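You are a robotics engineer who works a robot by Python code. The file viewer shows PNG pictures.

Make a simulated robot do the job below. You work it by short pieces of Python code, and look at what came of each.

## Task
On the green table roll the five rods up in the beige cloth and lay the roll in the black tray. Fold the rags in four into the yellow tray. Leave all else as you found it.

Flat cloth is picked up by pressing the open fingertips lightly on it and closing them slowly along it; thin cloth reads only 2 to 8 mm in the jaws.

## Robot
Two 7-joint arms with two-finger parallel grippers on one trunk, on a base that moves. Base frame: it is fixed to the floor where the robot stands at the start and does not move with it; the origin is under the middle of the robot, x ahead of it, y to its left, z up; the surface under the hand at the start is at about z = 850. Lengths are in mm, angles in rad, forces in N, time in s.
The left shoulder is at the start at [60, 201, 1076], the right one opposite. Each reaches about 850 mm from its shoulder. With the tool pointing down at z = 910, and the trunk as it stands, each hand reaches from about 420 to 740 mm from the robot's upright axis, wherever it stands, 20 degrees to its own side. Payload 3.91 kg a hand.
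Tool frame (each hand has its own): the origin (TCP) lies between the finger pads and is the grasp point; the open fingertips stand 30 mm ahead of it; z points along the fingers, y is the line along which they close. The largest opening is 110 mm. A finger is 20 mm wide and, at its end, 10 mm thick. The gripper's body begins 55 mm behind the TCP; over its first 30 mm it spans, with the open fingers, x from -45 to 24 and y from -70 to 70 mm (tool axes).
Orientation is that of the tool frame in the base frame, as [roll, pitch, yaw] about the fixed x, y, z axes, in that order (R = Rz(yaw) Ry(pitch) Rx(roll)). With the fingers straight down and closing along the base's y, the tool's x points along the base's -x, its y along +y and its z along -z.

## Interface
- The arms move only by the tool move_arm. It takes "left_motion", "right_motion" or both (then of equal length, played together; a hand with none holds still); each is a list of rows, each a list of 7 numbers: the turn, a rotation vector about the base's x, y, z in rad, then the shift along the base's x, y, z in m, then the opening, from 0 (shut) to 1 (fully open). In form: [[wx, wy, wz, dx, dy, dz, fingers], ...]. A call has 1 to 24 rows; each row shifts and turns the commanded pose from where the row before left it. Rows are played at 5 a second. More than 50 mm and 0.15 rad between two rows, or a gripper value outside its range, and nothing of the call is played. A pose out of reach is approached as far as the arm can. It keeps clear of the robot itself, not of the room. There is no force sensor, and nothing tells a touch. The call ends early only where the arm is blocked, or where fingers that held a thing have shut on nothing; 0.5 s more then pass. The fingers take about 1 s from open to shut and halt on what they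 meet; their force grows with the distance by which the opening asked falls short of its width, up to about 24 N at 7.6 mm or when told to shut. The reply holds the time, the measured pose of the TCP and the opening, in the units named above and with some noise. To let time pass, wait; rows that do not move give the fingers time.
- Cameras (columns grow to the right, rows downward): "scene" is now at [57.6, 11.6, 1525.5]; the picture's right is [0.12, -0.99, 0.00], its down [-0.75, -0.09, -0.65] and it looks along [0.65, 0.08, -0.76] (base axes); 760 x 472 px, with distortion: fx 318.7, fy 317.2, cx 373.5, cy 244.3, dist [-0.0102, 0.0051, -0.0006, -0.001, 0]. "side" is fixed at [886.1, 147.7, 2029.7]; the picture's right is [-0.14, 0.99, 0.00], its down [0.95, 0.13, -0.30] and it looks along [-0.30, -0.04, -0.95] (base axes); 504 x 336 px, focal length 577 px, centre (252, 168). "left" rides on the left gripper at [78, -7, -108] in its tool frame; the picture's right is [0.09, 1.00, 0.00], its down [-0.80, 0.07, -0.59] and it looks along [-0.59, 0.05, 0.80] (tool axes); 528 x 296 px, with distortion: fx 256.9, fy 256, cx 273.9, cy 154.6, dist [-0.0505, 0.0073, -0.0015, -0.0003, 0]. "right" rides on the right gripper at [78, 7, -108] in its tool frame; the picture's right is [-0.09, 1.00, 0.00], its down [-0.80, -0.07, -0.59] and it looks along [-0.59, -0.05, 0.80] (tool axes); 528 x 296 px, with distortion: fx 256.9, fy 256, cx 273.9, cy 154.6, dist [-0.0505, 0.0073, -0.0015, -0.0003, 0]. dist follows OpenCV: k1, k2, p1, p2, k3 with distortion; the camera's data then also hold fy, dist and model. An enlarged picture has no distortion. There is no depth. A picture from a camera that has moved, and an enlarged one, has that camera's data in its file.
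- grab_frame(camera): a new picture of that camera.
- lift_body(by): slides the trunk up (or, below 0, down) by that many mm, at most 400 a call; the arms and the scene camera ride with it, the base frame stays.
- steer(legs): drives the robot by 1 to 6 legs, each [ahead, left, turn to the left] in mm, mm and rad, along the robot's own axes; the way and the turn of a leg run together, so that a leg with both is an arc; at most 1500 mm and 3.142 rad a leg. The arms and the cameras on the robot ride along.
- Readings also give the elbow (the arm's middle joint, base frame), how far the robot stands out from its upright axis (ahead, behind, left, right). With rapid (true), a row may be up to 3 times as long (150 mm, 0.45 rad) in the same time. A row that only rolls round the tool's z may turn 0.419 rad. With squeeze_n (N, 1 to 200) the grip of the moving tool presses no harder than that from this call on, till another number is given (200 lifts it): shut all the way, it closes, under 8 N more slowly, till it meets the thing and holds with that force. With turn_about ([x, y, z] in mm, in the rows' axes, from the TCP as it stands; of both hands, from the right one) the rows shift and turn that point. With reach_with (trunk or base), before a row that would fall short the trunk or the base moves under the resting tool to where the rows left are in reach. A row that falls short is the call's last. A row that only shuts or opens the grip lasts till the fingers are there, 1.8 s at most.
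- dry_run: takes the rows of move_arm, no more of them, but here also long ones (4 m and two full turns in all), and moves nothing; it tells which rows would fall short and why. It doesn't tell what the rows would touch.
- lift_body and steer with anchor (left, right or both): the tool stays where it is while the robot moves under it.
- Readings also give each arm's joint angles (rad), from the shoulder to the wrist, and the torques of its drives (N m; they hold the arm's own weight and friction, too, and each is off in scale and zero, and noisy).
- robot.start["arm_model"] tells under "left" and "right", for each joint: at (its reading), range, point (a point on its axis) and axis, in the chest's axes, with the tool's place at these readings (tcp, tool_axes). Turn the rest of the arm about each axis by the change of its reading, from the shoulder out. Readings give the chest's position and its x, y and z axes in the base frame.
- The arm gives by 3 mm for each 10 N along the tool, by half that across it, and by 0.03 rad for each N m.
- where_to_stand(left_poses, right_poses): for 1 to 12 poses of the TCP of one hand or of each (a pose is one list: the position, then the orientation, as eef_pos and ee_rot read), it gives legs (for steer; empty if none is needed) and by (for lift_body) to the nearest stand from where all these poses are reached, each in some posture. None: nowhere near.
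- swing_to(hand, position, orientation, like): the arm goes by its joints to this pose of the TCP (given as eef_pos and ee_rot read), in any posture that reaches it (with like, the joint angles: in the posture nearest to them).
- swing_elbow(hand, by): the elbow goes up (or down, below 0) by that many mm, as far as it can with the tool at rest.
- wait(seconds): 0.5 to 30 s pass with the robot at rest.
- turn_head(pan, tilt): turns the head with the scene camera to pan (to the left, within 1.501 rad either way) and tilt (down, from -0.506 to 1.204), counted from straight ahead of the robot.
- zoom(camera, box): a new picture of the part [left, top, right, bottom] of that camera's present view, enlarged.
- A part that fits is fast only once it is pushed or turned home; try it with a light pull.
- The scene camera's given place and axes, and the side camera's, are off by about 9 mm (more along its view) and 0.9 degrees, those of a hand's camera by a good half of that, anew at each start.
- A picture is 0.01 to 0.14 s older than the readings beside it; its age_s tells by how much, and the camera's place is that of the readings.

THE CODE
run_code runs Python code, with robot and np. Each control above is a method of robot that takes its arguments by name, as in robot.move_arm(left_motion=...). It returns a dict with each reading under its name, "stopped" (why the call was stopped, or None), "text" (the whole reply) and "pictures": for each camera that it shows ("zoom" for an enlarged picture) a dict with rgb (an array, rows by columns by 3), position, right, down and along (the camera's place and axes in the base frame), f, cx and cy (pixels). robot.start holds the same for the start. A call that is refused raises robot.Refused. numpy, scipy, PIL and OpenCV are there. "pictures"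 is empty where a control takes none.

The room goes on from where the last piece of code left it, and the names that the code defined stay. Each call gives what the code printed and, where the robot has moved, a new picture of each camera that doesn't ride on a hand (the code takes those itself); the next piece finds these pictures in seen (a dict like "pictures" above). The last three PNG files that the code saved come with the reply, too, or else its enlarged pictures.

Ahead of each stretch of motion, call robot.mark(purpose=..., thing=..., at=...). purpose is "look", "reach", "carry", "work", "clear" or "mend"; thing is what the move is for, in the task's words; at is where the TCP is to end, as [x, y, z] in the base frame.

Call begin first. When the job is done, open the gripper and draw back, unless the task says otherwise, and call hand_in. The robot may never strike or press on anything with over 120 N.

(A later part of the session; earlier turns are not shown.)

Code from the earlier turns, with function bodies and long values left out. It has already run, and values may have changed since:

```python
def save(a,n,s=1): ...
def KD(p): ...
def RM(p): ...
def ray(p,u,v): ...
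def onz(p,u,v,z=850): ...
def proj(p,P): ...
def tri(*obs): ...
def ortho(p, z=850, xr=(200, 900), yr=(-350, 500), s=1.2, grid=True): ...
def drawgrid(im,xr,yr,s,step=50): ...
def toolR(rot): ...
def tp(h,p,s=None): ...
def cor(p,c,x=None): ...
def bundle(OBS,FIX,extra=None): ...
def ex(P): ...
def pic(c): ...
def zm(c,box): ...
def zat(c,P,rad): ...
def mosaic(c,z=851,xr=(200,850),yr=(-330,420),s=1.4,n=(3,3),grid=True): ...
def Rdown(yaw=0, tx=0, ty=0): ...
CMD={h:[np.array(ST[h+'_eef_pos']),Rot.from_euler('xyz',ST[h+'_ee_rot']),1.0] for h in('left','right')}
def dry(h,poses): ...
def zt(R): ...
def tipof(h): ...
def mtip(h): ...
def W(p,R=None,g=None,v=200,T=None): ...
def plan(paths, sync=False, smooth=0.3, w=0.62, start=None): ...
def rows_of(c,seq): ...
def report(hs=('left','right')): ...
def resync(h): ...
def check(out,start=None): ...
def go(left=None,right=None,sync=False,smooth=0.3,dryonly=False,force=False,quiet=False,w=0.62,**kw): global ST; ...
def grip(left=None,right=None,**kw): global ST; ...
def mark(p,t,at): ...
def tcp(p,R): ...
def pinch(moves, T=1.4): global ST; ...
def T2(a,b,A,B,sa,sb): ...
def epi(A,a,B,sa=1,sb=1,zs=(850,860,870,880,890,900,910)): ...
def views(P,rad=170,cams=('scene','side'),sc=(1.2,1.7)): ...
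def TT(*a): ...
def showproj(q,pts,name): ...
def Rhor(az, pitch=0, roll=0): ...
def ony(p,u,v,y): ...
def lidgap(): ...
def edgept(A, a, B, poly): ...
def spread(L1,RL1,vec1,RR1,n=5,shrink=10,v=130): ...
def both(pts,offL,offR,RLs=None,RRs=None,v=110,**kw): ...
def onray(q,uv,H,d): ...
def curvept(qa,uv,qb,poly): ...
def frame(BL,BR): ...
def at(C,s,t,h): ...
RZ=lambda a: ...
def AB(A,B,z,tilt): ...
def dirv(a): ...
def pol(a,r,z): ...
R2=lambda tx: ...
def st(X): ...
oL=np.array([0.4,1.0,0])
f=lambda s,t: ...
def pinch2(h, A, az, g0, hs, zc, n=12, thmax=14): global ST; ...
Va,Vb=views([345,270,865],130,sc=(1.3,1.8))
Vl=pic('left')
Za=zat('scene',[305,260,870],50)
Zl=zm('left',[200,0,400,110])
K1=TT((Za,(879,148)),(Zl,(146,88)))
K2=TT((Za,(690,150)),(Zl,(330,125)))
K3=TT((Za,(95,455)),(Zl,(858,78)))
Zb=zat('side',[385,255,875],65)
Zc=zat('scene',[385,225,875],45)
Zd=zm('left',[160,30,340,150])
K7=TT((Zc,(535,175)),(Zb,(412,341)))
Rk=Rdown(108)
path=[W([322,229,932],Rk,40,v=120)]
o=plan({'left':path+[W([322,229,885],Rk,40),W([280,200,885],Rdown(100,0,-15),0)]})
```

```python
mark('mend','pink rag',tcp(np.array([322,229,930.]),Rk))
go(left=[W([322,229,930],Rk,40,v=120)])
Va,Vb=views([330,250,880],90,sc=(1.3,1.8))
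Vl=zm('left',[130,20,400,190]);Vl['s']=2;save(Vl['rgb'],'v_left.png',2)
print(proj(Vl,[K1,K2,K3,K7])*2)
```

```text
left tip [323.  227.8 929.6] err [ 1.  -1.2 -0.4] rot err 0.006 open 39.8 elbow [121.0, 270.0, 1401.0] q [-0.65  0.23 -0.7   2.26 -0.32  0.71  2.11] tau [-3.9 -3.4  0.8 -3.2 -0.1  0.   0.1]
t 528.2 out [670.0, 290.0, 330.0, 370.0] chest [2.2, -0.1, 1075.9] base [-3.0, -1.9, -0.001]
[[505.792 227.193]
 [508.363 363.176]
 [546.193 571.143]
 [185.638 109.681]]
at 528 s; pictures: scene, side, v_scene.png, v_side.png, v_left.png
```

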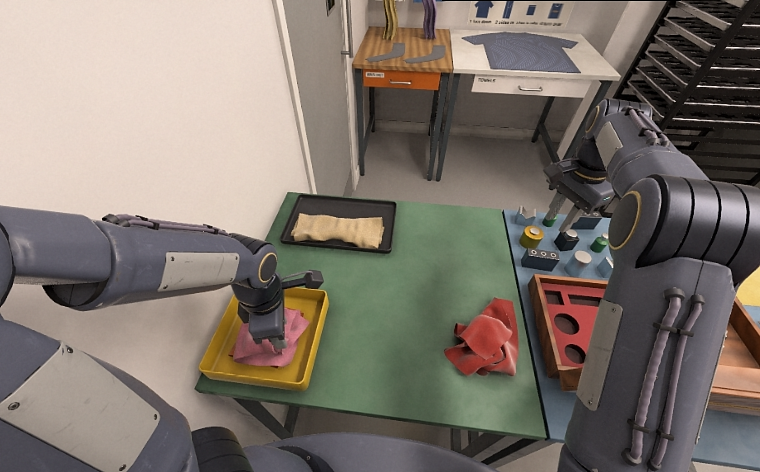

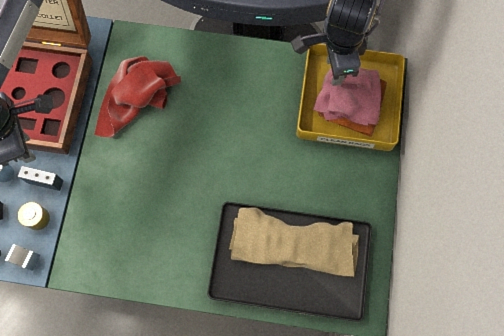

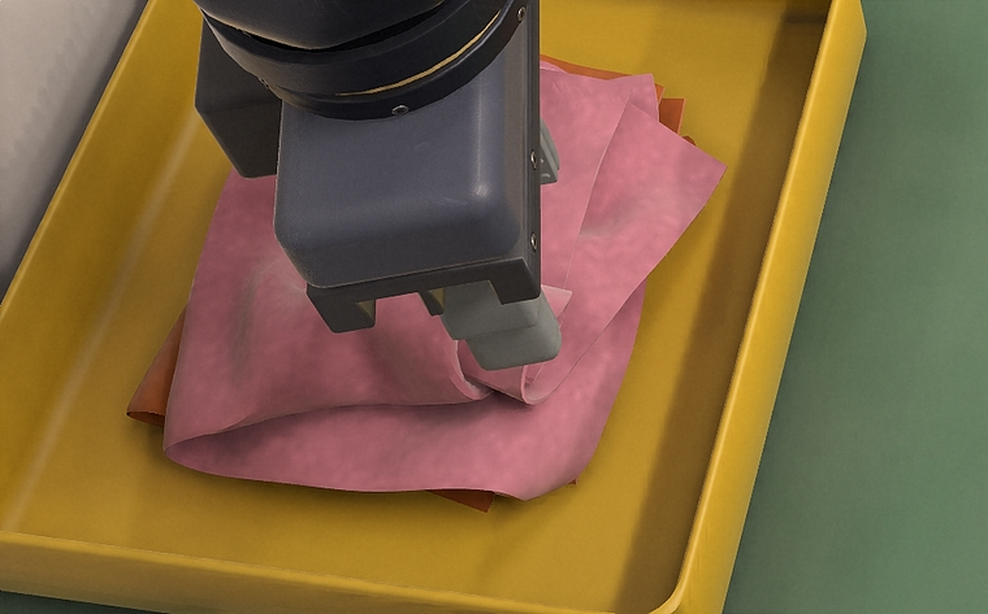

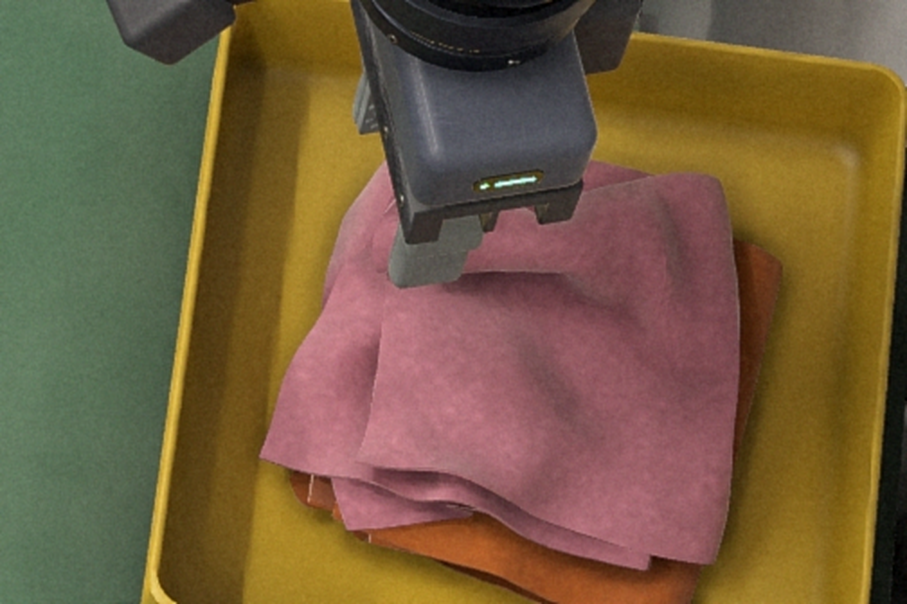

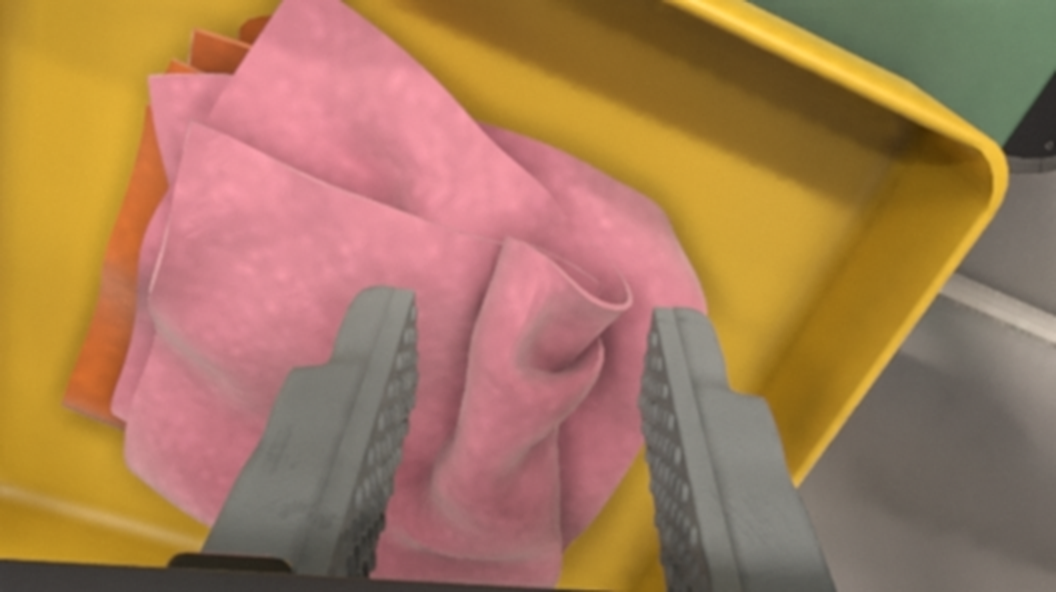

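```python
Zl2=zm('left',[228,70,328,160]);Zl2['s']=2.6;save(Zl2['rgb'],'v_left.png',2.6);print(Zl2['rgb'].shape)
K1=TT((Za,(880,146)),(Zl,(146,88)),(Vl,(505,238)))
print('layer4 corner');K7=TT((Zc,(535,175)),(Zb,(412,341)),(Vl,(189,123)))
print('foot');TT((Za,(795,358)),(Vl,(630,303)))
print('foot2');TT((Za,(690,350)),(Vl,(603,352)))
for uv in [(300,172),(430,222),(480,236)]:
    curvept(Vl,uv,Zc,[(535,175),(500,270),(465,345),(425,480),(388,615)])
```

```text
(296, 528, 3)
[330.8 224.5 896.6] [0.9 0.8 1.1]
layer4 corner
[394.  226.2 897.5] [1.  0.5 1.5]
foot
[300.1 229.2 891.8] [1.3 1.3]
foot2
[299.9 244.3 889.9] [0.6 0.6]
(300, 172) [364.9 208.6 945.7] 0.0 [524. 204.]
(430, 222) [346.1 219.1 919.5] 0.0 [440. 429.]
(480, 236) [336.6 222.1 909.4] 0.0 [411. 531.]
at 528 s; pictures: v_left.png
```

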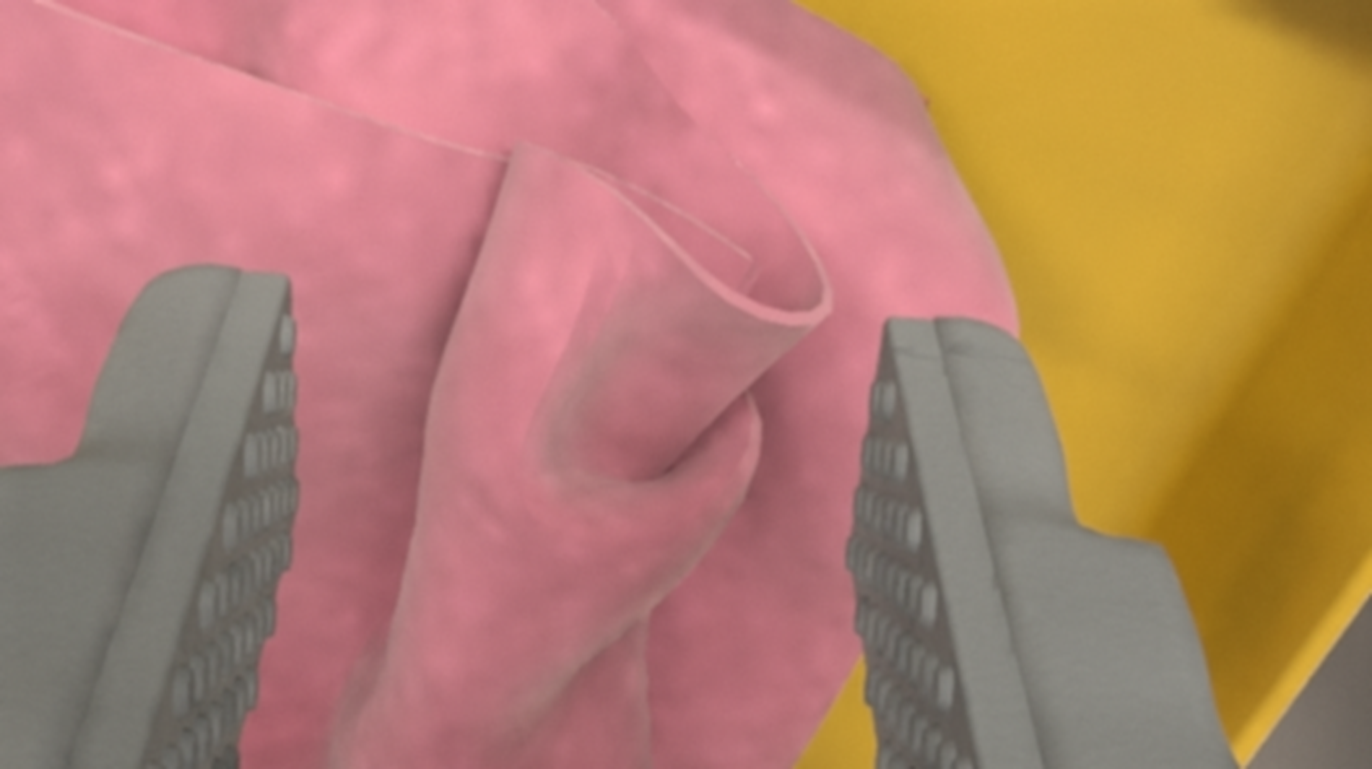

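```python
print(Vl['position'])
for uv in [(300,172),(370,200),(430,222),(480,236)]:
    curvept(Vl,uv,Zd,[(300,305),(345,228),(385,145),(405,90),(432,0)])
for uv in [(40,3),(250,73),(400,128),(500,158)]:
    curvept(Zl2,uv,Zl,[(18,440),(65,370),(110,260),(140,170),(168,108)])
print('crest')
for uv in [(470,290),(440,370),(425,450),(410,560)]:
    curvept(Zl2,uv,Zl,[(146,88),(200,122),(280,170),(340,193),(420,215),(500,250),(540,275)])
print('flap edge')
for uv in [(620,195),(700,270),(770,318)]:
    curvept(Zl2,uv,Zl,[(144,80),(152,45),(185,3)])
print('L3 edge')
for uv in [(600,5),(690,120),(780,215)]:
    curvept(Zl2,uv,Zl,[(0,120),(45,75),(70,30),(85,0)])
print('pocket');TT((Zl2,(548,470)),(Zl,(330,125)),(Za,(690,150)))
```

```text
[ 346.559  158.772 1066.303]
(300, 172) [371.9 227.7 899.3] 0.0 [348. 222.]
(370, 200) [358.2 228.4 897.7] 0.0 [388. 137.]
(430, 222) [346.  227.3 899.4] 0.0 [414.  59.]
(480, 236) [336.7 225.6 902.2] 1.7 [432.   0.]
(40, 3) [368.9 228.5 898.9] 0.0 [ 74. 347.]
(250, 73) [352.5 228.2 896.9] 0.0 [115. 244.]
(400, 128) [340.1 227.3 898.2] 0.1 [143. 164.]
(500, 158) [332.  227.3 896.7] 0.6 [168. 108.]
crest
(470, 290) [330.6 236.  903. ] 0.0 [230. 140.]
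(440, 370) [330.5 243.1 904.3] 0.0 [277. 168.]
(425, 450) [329.3 250.  905.7] 0.0 [326. 187.]
(410, 560) [326.8 260.9 905.7] 0.0 [401. 210.]
flap edge
(620, 195) [323.  222.3 906.6] 0.1 [160.  35.]
(700, 270) [316.8 222.6 914.9] 1.2 [185.   3.]
(770, 318) [314.2 220.5 926.4] 4.5 [185.   3.]
L3 edge
(600, 5) [329.  212.5 896.4] 0.0 [73. 24.]
(690, 120) [322.2 212.2 914.9] 1.2 [85.  0.]
(780, 215) [318.1 210.8 932.6] 4.4 [85.  0.]
pocket
[320.4 245.4 910.6] [0.6 0.9 0.4]
at 528 s; pictures: none, as the robot has not moved
```

```python
Rk=Rdown(100,0,-10)
print(zt(Rk), Rk.apply([0,1,0]))
tp=np.array([325.5,233,891.])+oL
mark('mend','pink rag',tcp(tp,Rk))
go(left=[W(tp+[-1,0,22],Rk,30,v=60),W(tp,Rk,30,v=40)])
Vl=zm('left',[190,50,370,170]);Vl['s']=2.2;save(Vl['rgb'],'v_left.png',2.2)
Va,Vb=views([330,250,885],90,sc=(1.3,1.8))
```

```text
[ 0.174  0.    -0.985] [-0.97  -0.174 -0.171]
left tip [326.7 232.9 890.5] err [ 0.8 -1.1 -0.5] rot err 0.006 open 29.9 elbow [141.0, 260.0, 1399.0] q [-0.6   0.3  -0.72  2.42 -0.47  0.31  2.06] tau [-3.3 -3.3  0.6 -2.4  0.  -0.3  0. ]
t 529.9 out [670.0, 290.0, 320.0, 370.0] chest [2.2, -0.1, 1075.9] base [-3.0, -1.9, -0.001]
at 530 s; pictures: scene, side, v_left.png, v_scene.png, v_side.png
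```

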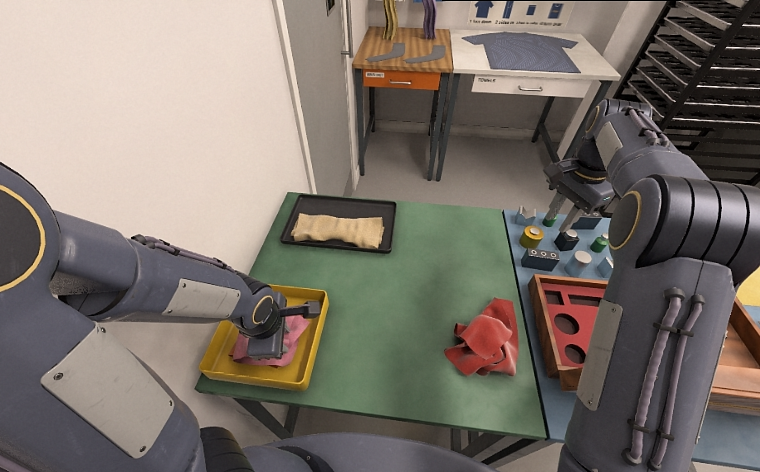

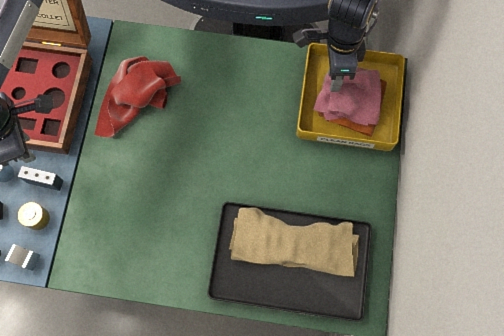

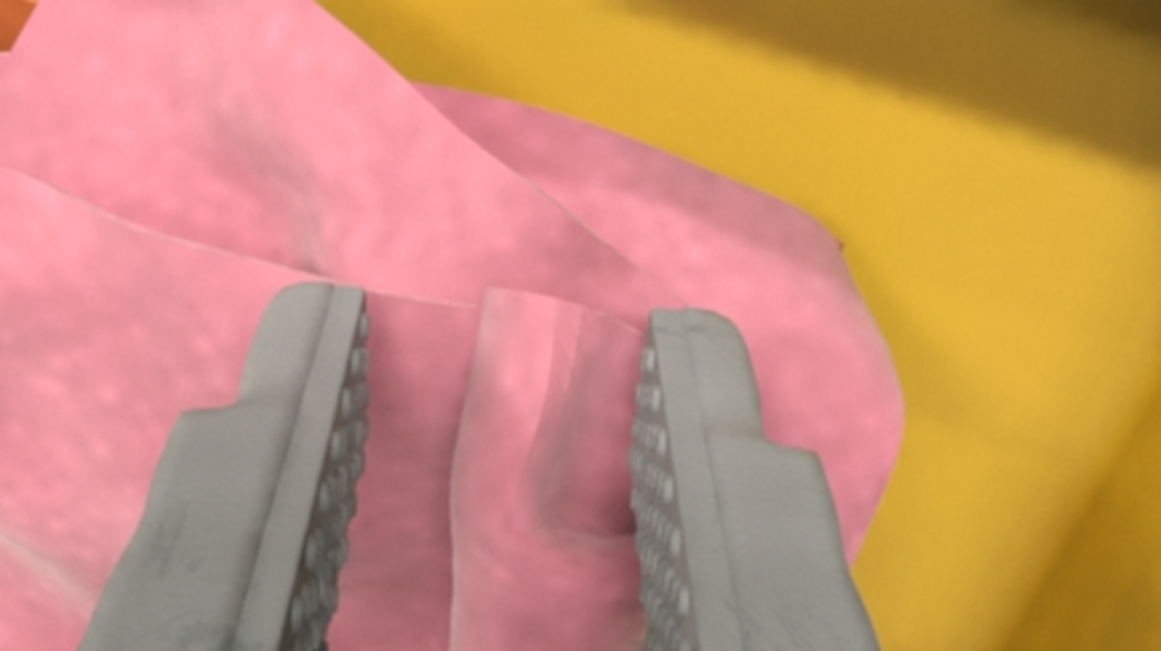

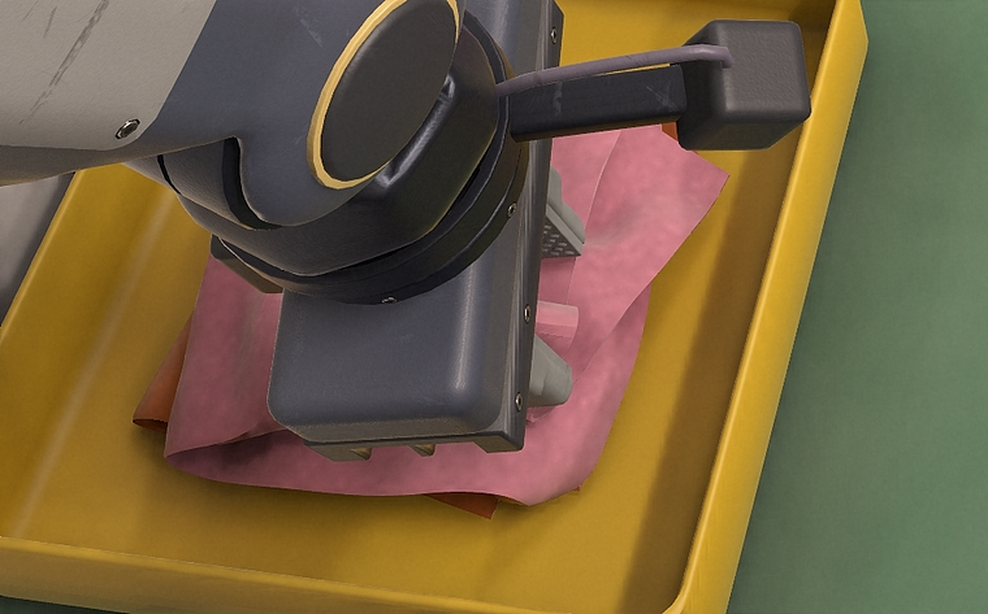

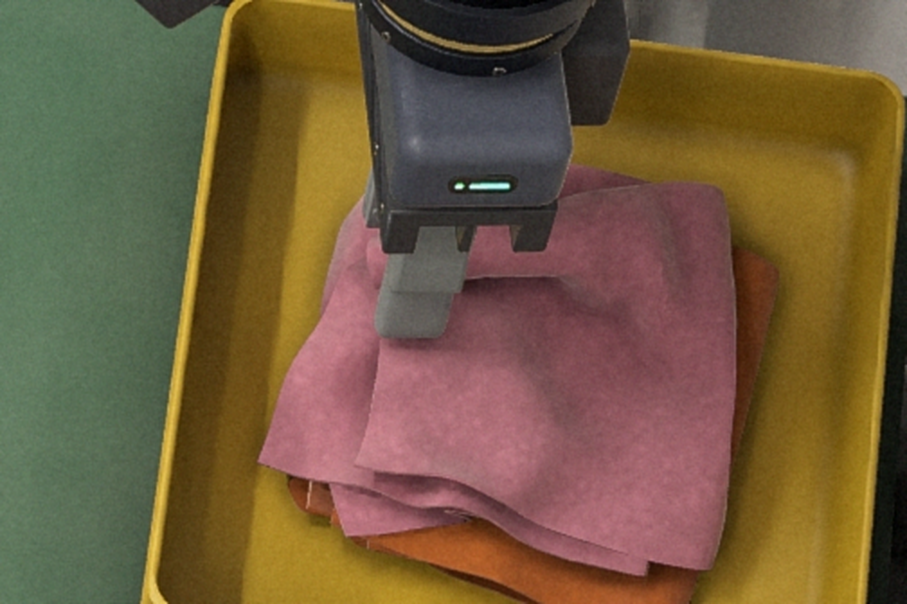

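```python
Za=zat('scene',[322,228,888],25);Za['s']=1.3;save(Za['rgb'],'v_scene.png',1.3)
K1=TT((Va,(578,307)),(Vl,(487,288)))
print('far pad corner');TT((Va,(583,254)),(Vl,(364,290)))
R=CMD['left'][1];p=mtip('left')
print(p+R.apply([10,15,0]),p+R.apply([10,-15,0]))
```

```text
[330.5 224.4 891.2] [0.4 0.4]
far pad corner
[341.4 223.9 902.1] [0.2 0.2]
[313.828 220.497 888.202] [342.923 225.707 893.333]
at 530 s; pictures: v_scene.png
```

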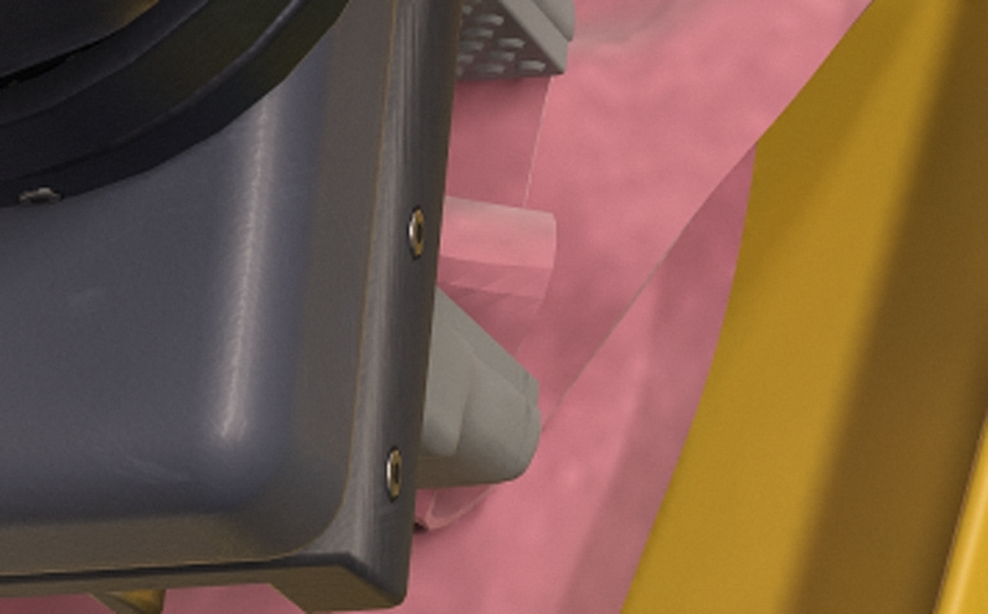

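```python
Rk=Rdown(100,0,-2)
tp=np.array([325.5,233,881.5])+oL
go(left=[W(tp,Rk,30,v=25)])
Vl=zm('left',[190,50,370,170]);Vl['s']=2.2;save(Vl['rgb'],'v_left.png',2.2)
Za=zat('scene',[322,228,880],30);Za['s']=1.3;save(Za['rgb'],'v_scene.png',1.3)
```

```text
left tip [326.3 232.8 881.5] err [ 0.4 -1.2  0. ] rot err 0.006 open 29.9 elbow [168.0, 259.0, 1391.0] q [-0.47  0.36 -0.6   2.32 -0.33  0.46  1.94] tau [-3.7 -4.3  0.8 -2.6  0.1  0.   0. ]
t 531.2 out [670.0, 290.0, 320.0, 370.0] chest [2.3, -0.1, 1075.9] base [-3.0, -1.9, -0.001]
at 531 s; pictures: scene, side, v_left.png, v_scene.png
```

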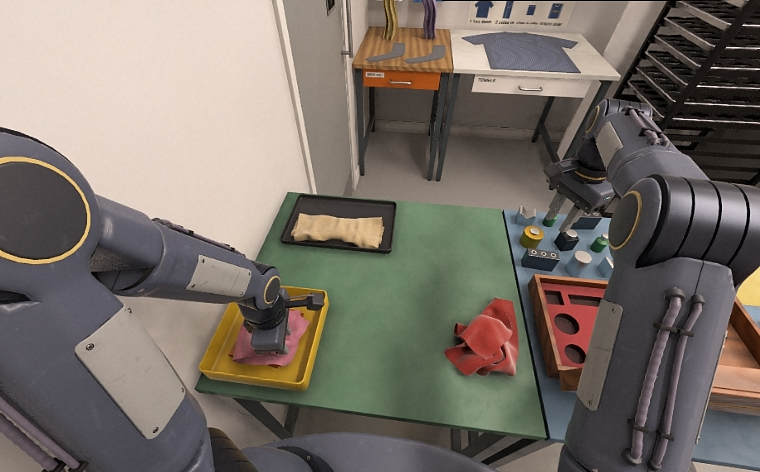

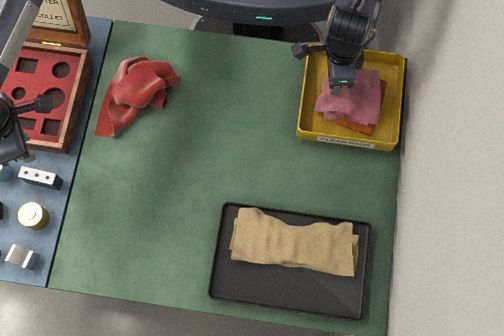

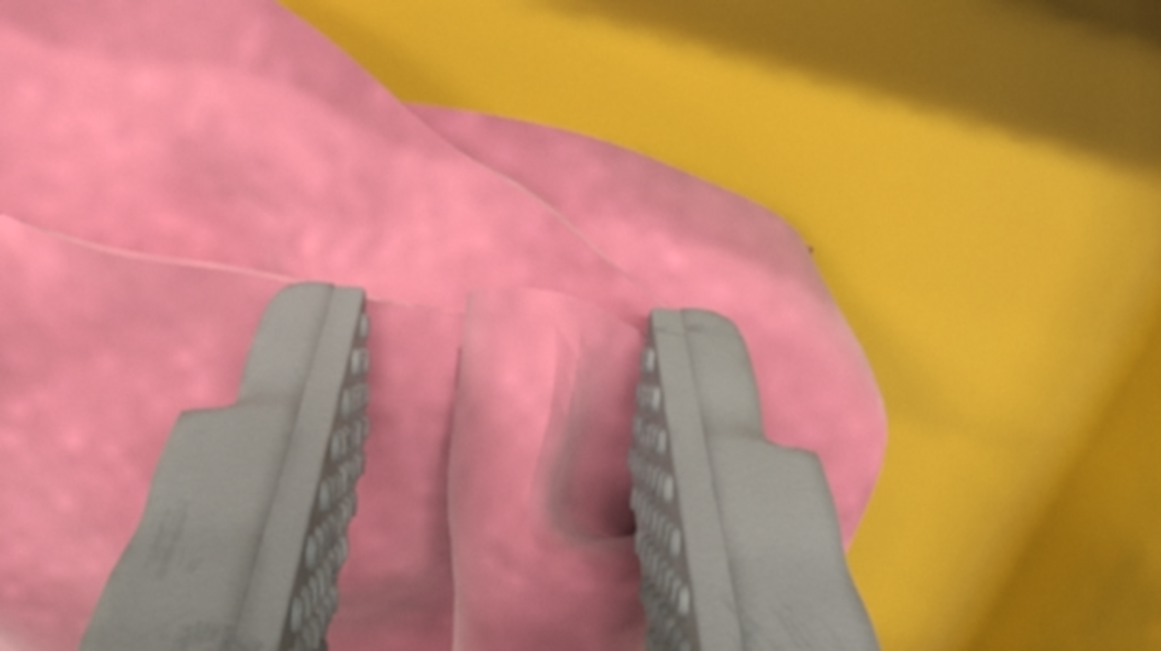

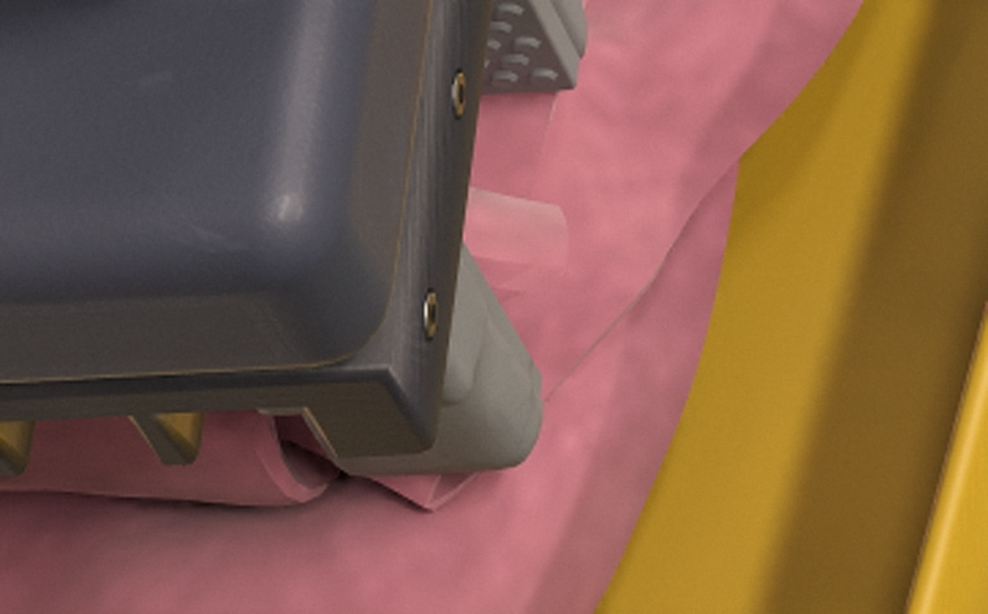

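```python
print('corner');TT((Za,(562,208)),(Vl,(470,291)))
print('far pad corner');TT((Za,(577,86)),(Vl,(364,290)))
R=CMD['left'][1];p=mtip('left')
print(p+R.apply([10,15,0]),p+R.apply([10,-15,0]))
print(proj(Vl,[p+R.apply([10,-15,0]),p+R.apply([8,-15,0])])*2.2,proj(Za,[p+R.apply([10,-15,0]),p+R.apply([8,-15,0])])*1.3)
```

```text
corner
[331.8 224.9 881.6] [0.6 0.6]
far pad corner
[342.6 225.  888. ] [0.3 0.3]
[313.238 220.304 881.068] [342.764 225.514 882.099]
[[371.424 267.351]
 [371.235 284.627]] [[581.495 106.217]
 [562.809 107.088]]
at 531 s; pictures: none, as the robot has not moved
```

```python
d=CMD['left'][1].apply([0,1,0]);d[2]=0;d/=np.linalg.norm(d);print(d)
go(left=[W(tipof('left')+[0,0,-4],Rdown(100,0,1),30,v=25)],smooth=0.1,quiet=True)
pinch({'left':d*13},T=1.6)
Vl=zm('left',[190,50,370,170]);Vl['s']=2.2;save(Vl['rgb'],'v_left.png',2.2)
Za=zat('scene',[322,228,880],40);Za['s']=1.3;save(Za['rgb'],'v_scene.png',1.3)
```

```text
[-0.985 -0.174  0.   ]
open 2.5 29.9 None
at 534 s; pictures: scene, side, v_left.png, v_scene.png
```

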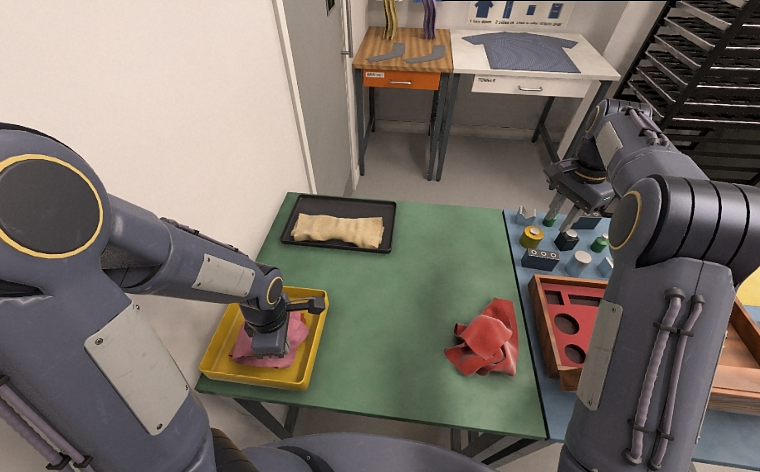

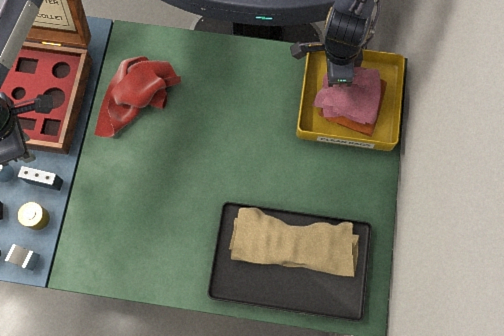

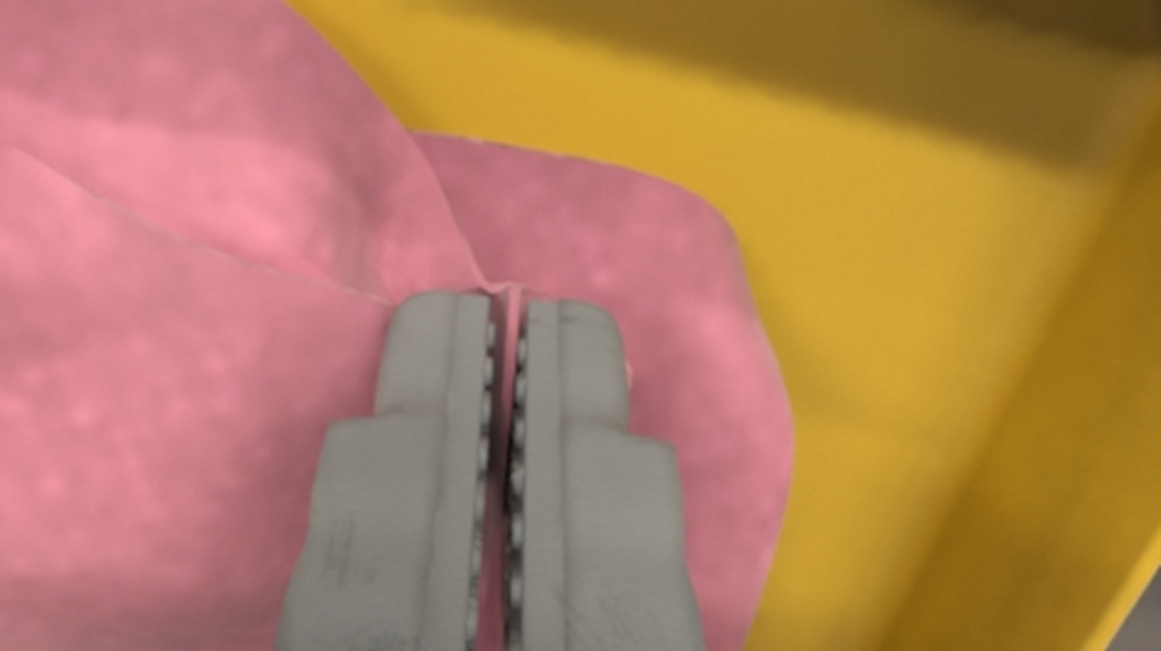

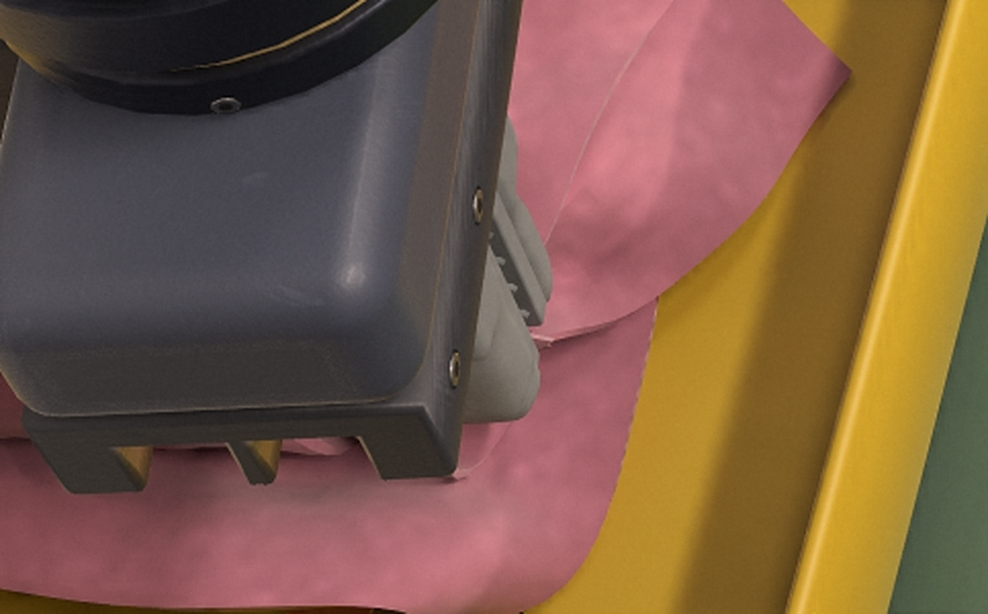

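```python
go(left=[W(tipof('left')+[0,-3,27],v=50)])
Vl=zm('left',[150,20,410,190]);Vl['s']=2.2;save(Vl['rgb'],'v_left.png',2.2)
Va,Vb=views([330,250,885],95,sc=(1.3,1.8))
```

```text
left tip [313.8 227.6 904.5] err [ 0.7 -1.2  0. ] rot err 0.007 open 2.5 elbow [143.0, 266.0, 1397.0] q [-0.53  0.29 -0.6   2.31 -0.34  0.62  1.98] tau [-3.8 -3.6  1.  -3.   0.1  0.1  0.1]
t 535.3 out [670.0, 290.0, 320.0, 370.0] chest [2.1, -0.1, 1075.9] base [-3.0, -1.9, -0.001]
at 535 s; pictures: scene, side, v_left.png, v_scene.png, v_side.png
```

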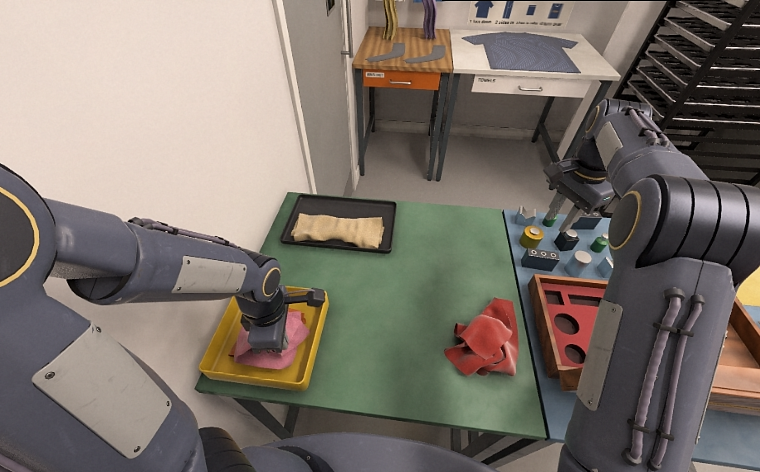

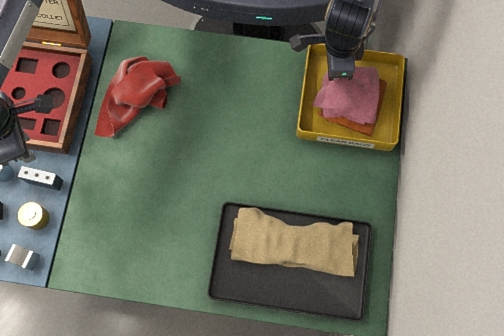

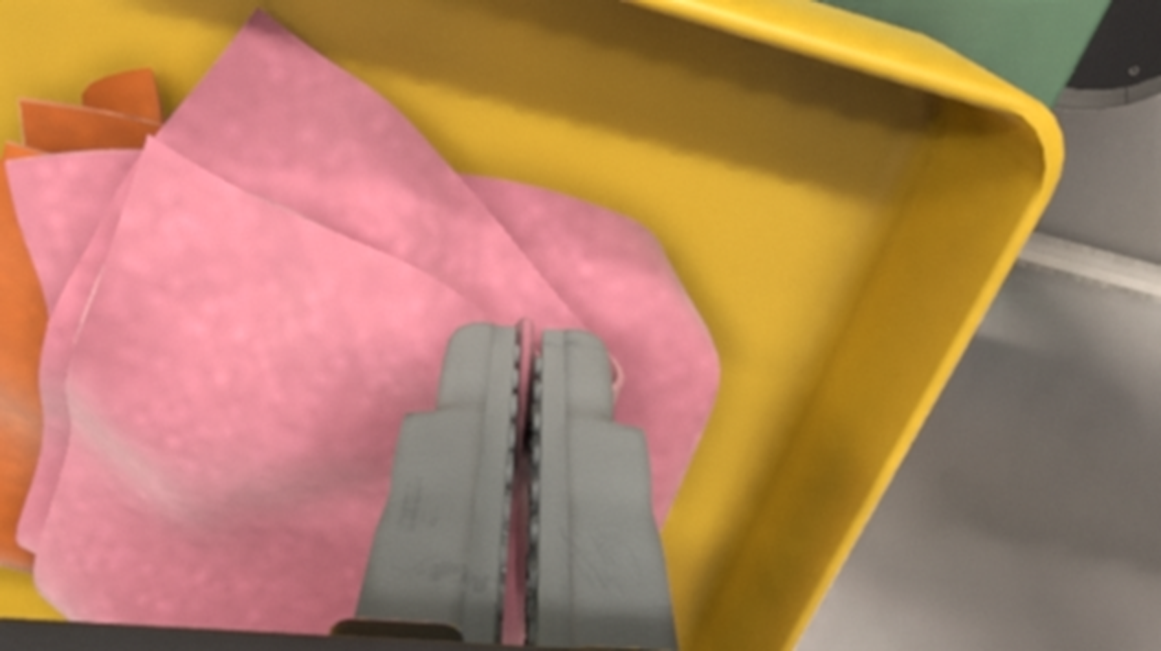

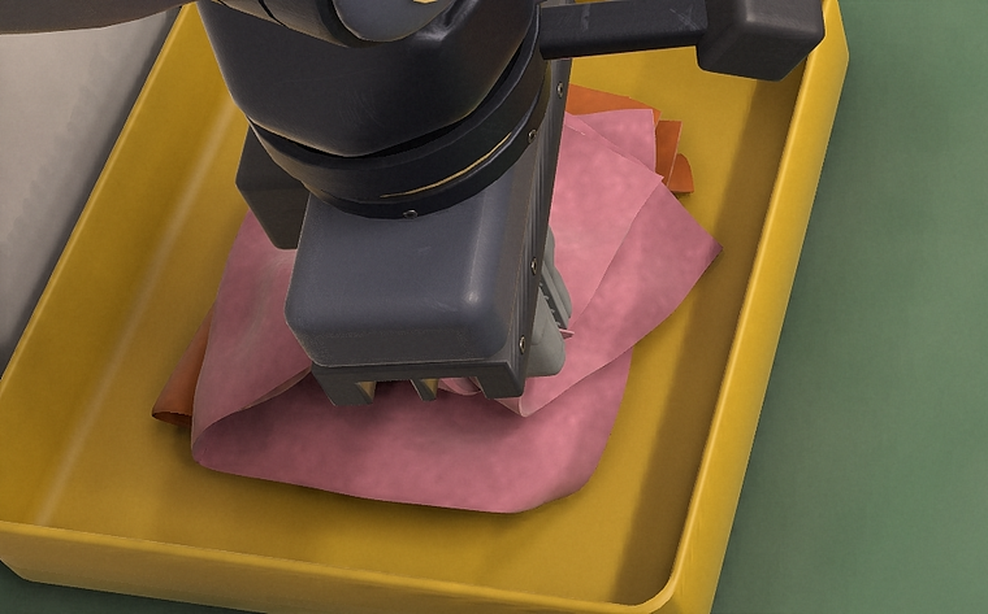

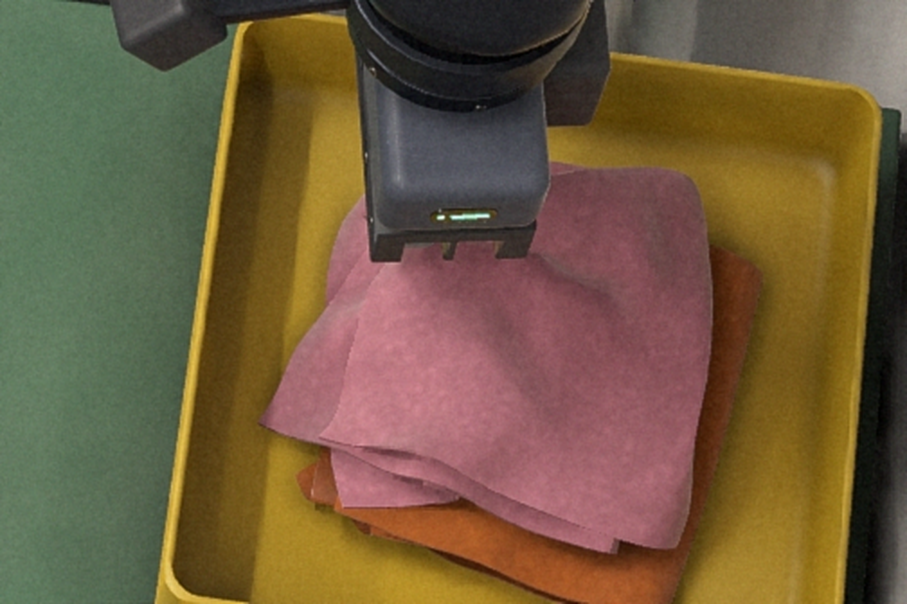

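```python
print('L4');C4=TT((Va,(662,178)),(Vl,(148,136)),(Vb,(320,437)))
print('L3');C3=TT((Va,(722,247)),(Vl,(260,10)),(Vb,(262,424)))
print('L2');C2=TT((Va,(655,110)),(Vl,(7,160)),(Vb,(340,505)))
print('spine near',onz(Va,195/1.3,455/1.3,868),'spine far',onz(Vb,685/1.8,545/1.8,872))
Rk=Rdown(100,0,-8)
mark('mend','pink rag',tcp(np.array([282,212,915.]),Rk))
go(left=[W([300,221,920],Rdown(100,0,-4),v=45),W([282,212,915],Rk,v=45)])
Vl=zm('left',[130,10,430,190]);Vl['s']=2.2;save(Vl['rgb'],'v_left.png',2.2)
Va,Vb=views([330,250,885],95,sc=(1.3,1.8))
```

```text
L4
[380.5 213.7 879.5] [0.4 0.7 0.4]
L3
[369.5 195.3 857.8] [1.  1.  0.1]
L2
[402.9 222.8 880.1] [0.9 1.3 0.4]
spine near [281.043 329.415 868.   ] spine far [396.62  333.756 872.   ]
left tip [283.  210.8 914.9] err [ 1.  -1.2 -0.1] rot err 0.005 open 2.5 elbow [84.0, 297.0, 1400.0] q [-0.73  0.1  -0.67  2.52 -0.64  0.51  2.34] tau [-2.8 -1.4  0.9 -2.8 -0.1 -0.2  0. ]
t 537.0 out [670.0, 290.0, 360.0, 370.0] chest [1.9, -0.1, 1075.9] base [-3.0, -1.9, -0.001]
at 537 s; pictures: scene, side, v_left.png, v_scene.png, v_side.png
```

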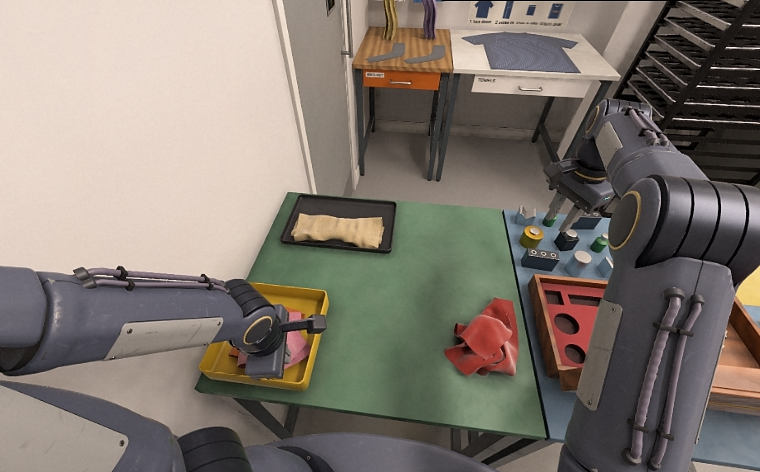

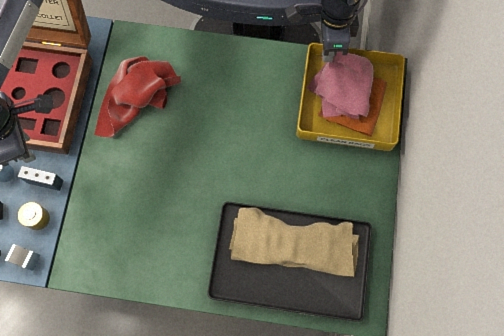

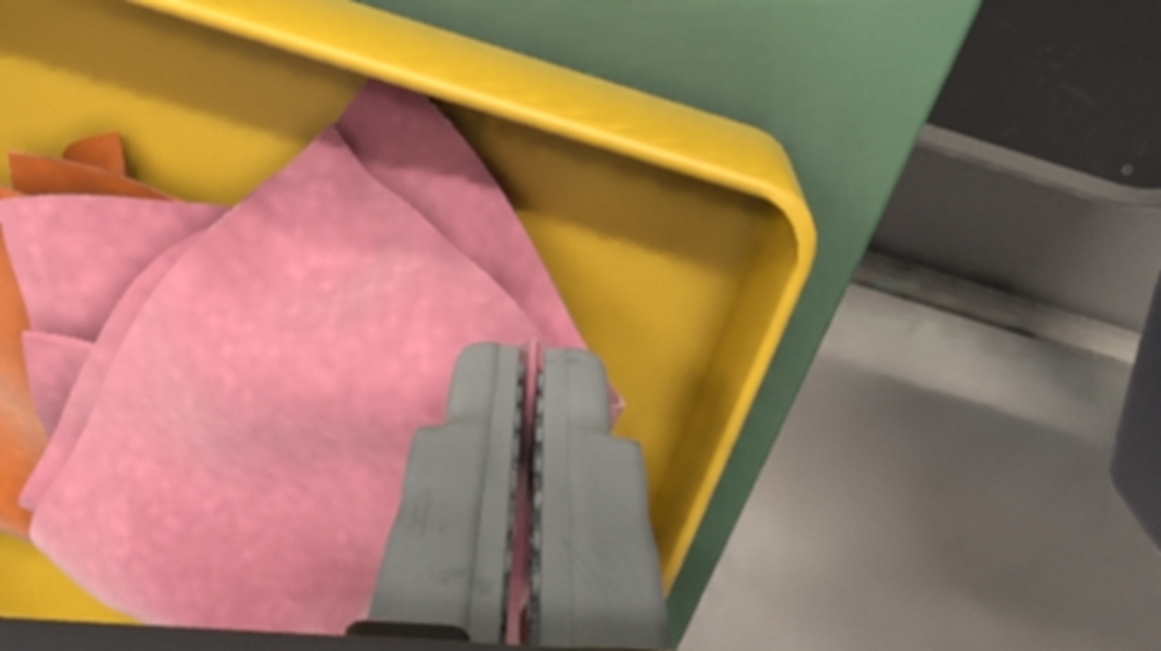

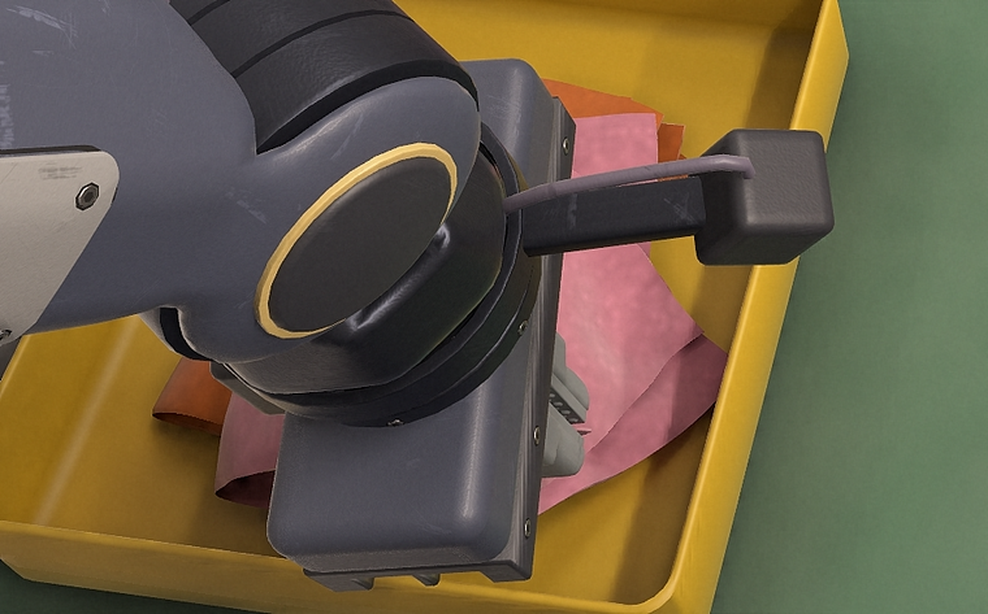

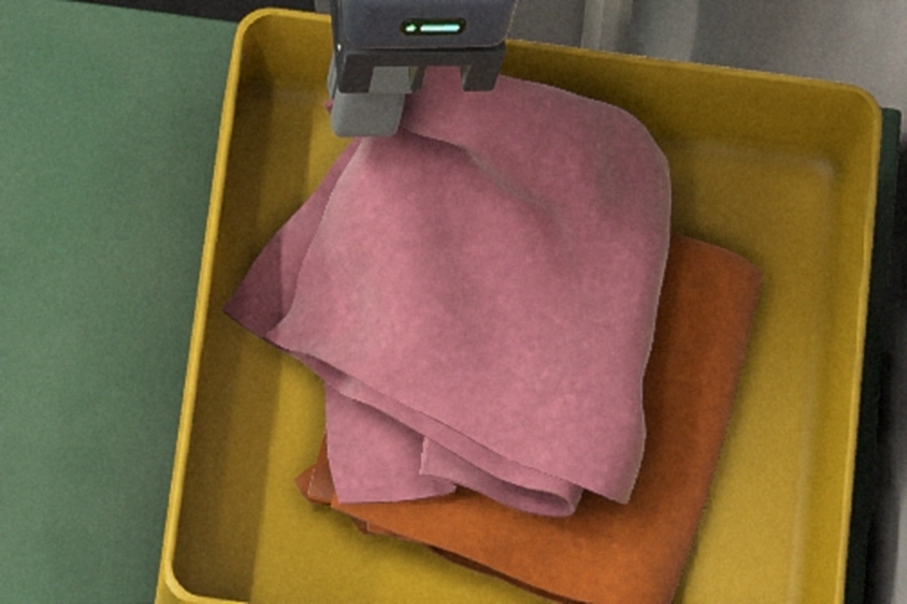

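```python
Rk=Rdown(100,0,0)
mark('mend','pink rag',tcp(np.array([313,231,905.]),Rk))
go(left=[W([298,221,911],Rdown(100,0,-3),v=40),W([313,231,905],Rk,v=40)])
Vl=zm('left',[130,10,430,190]);Vl['s']=2.2;save(Vl['rgb'],'v_left.png',2.2)
Va,Vb=views([330,250,885],95,sc=(1.3,1.8))
```

```text
left tip [313.4 229.9 904.7] err [ 0.4 -1.1 -0.3] rot err 0.006 open 2.5 elbow [138.0, 270.0, 1398.0] q [-0.53  0.27 -0.61  2.32 -0.35  0.6   1.98] tau [-4.  -4.2  0.7 -2.7 -0.1 -0.1  0.1]
t 538.8 out [670.0, 290.0, 330.0, 370.0] chest [2.2, -0.1, 1075.9] base [-3.0, -1.9, -0.001]
at 539 s; pictures: scene, side, v_left.png, v_scene.png, v_side.png
```

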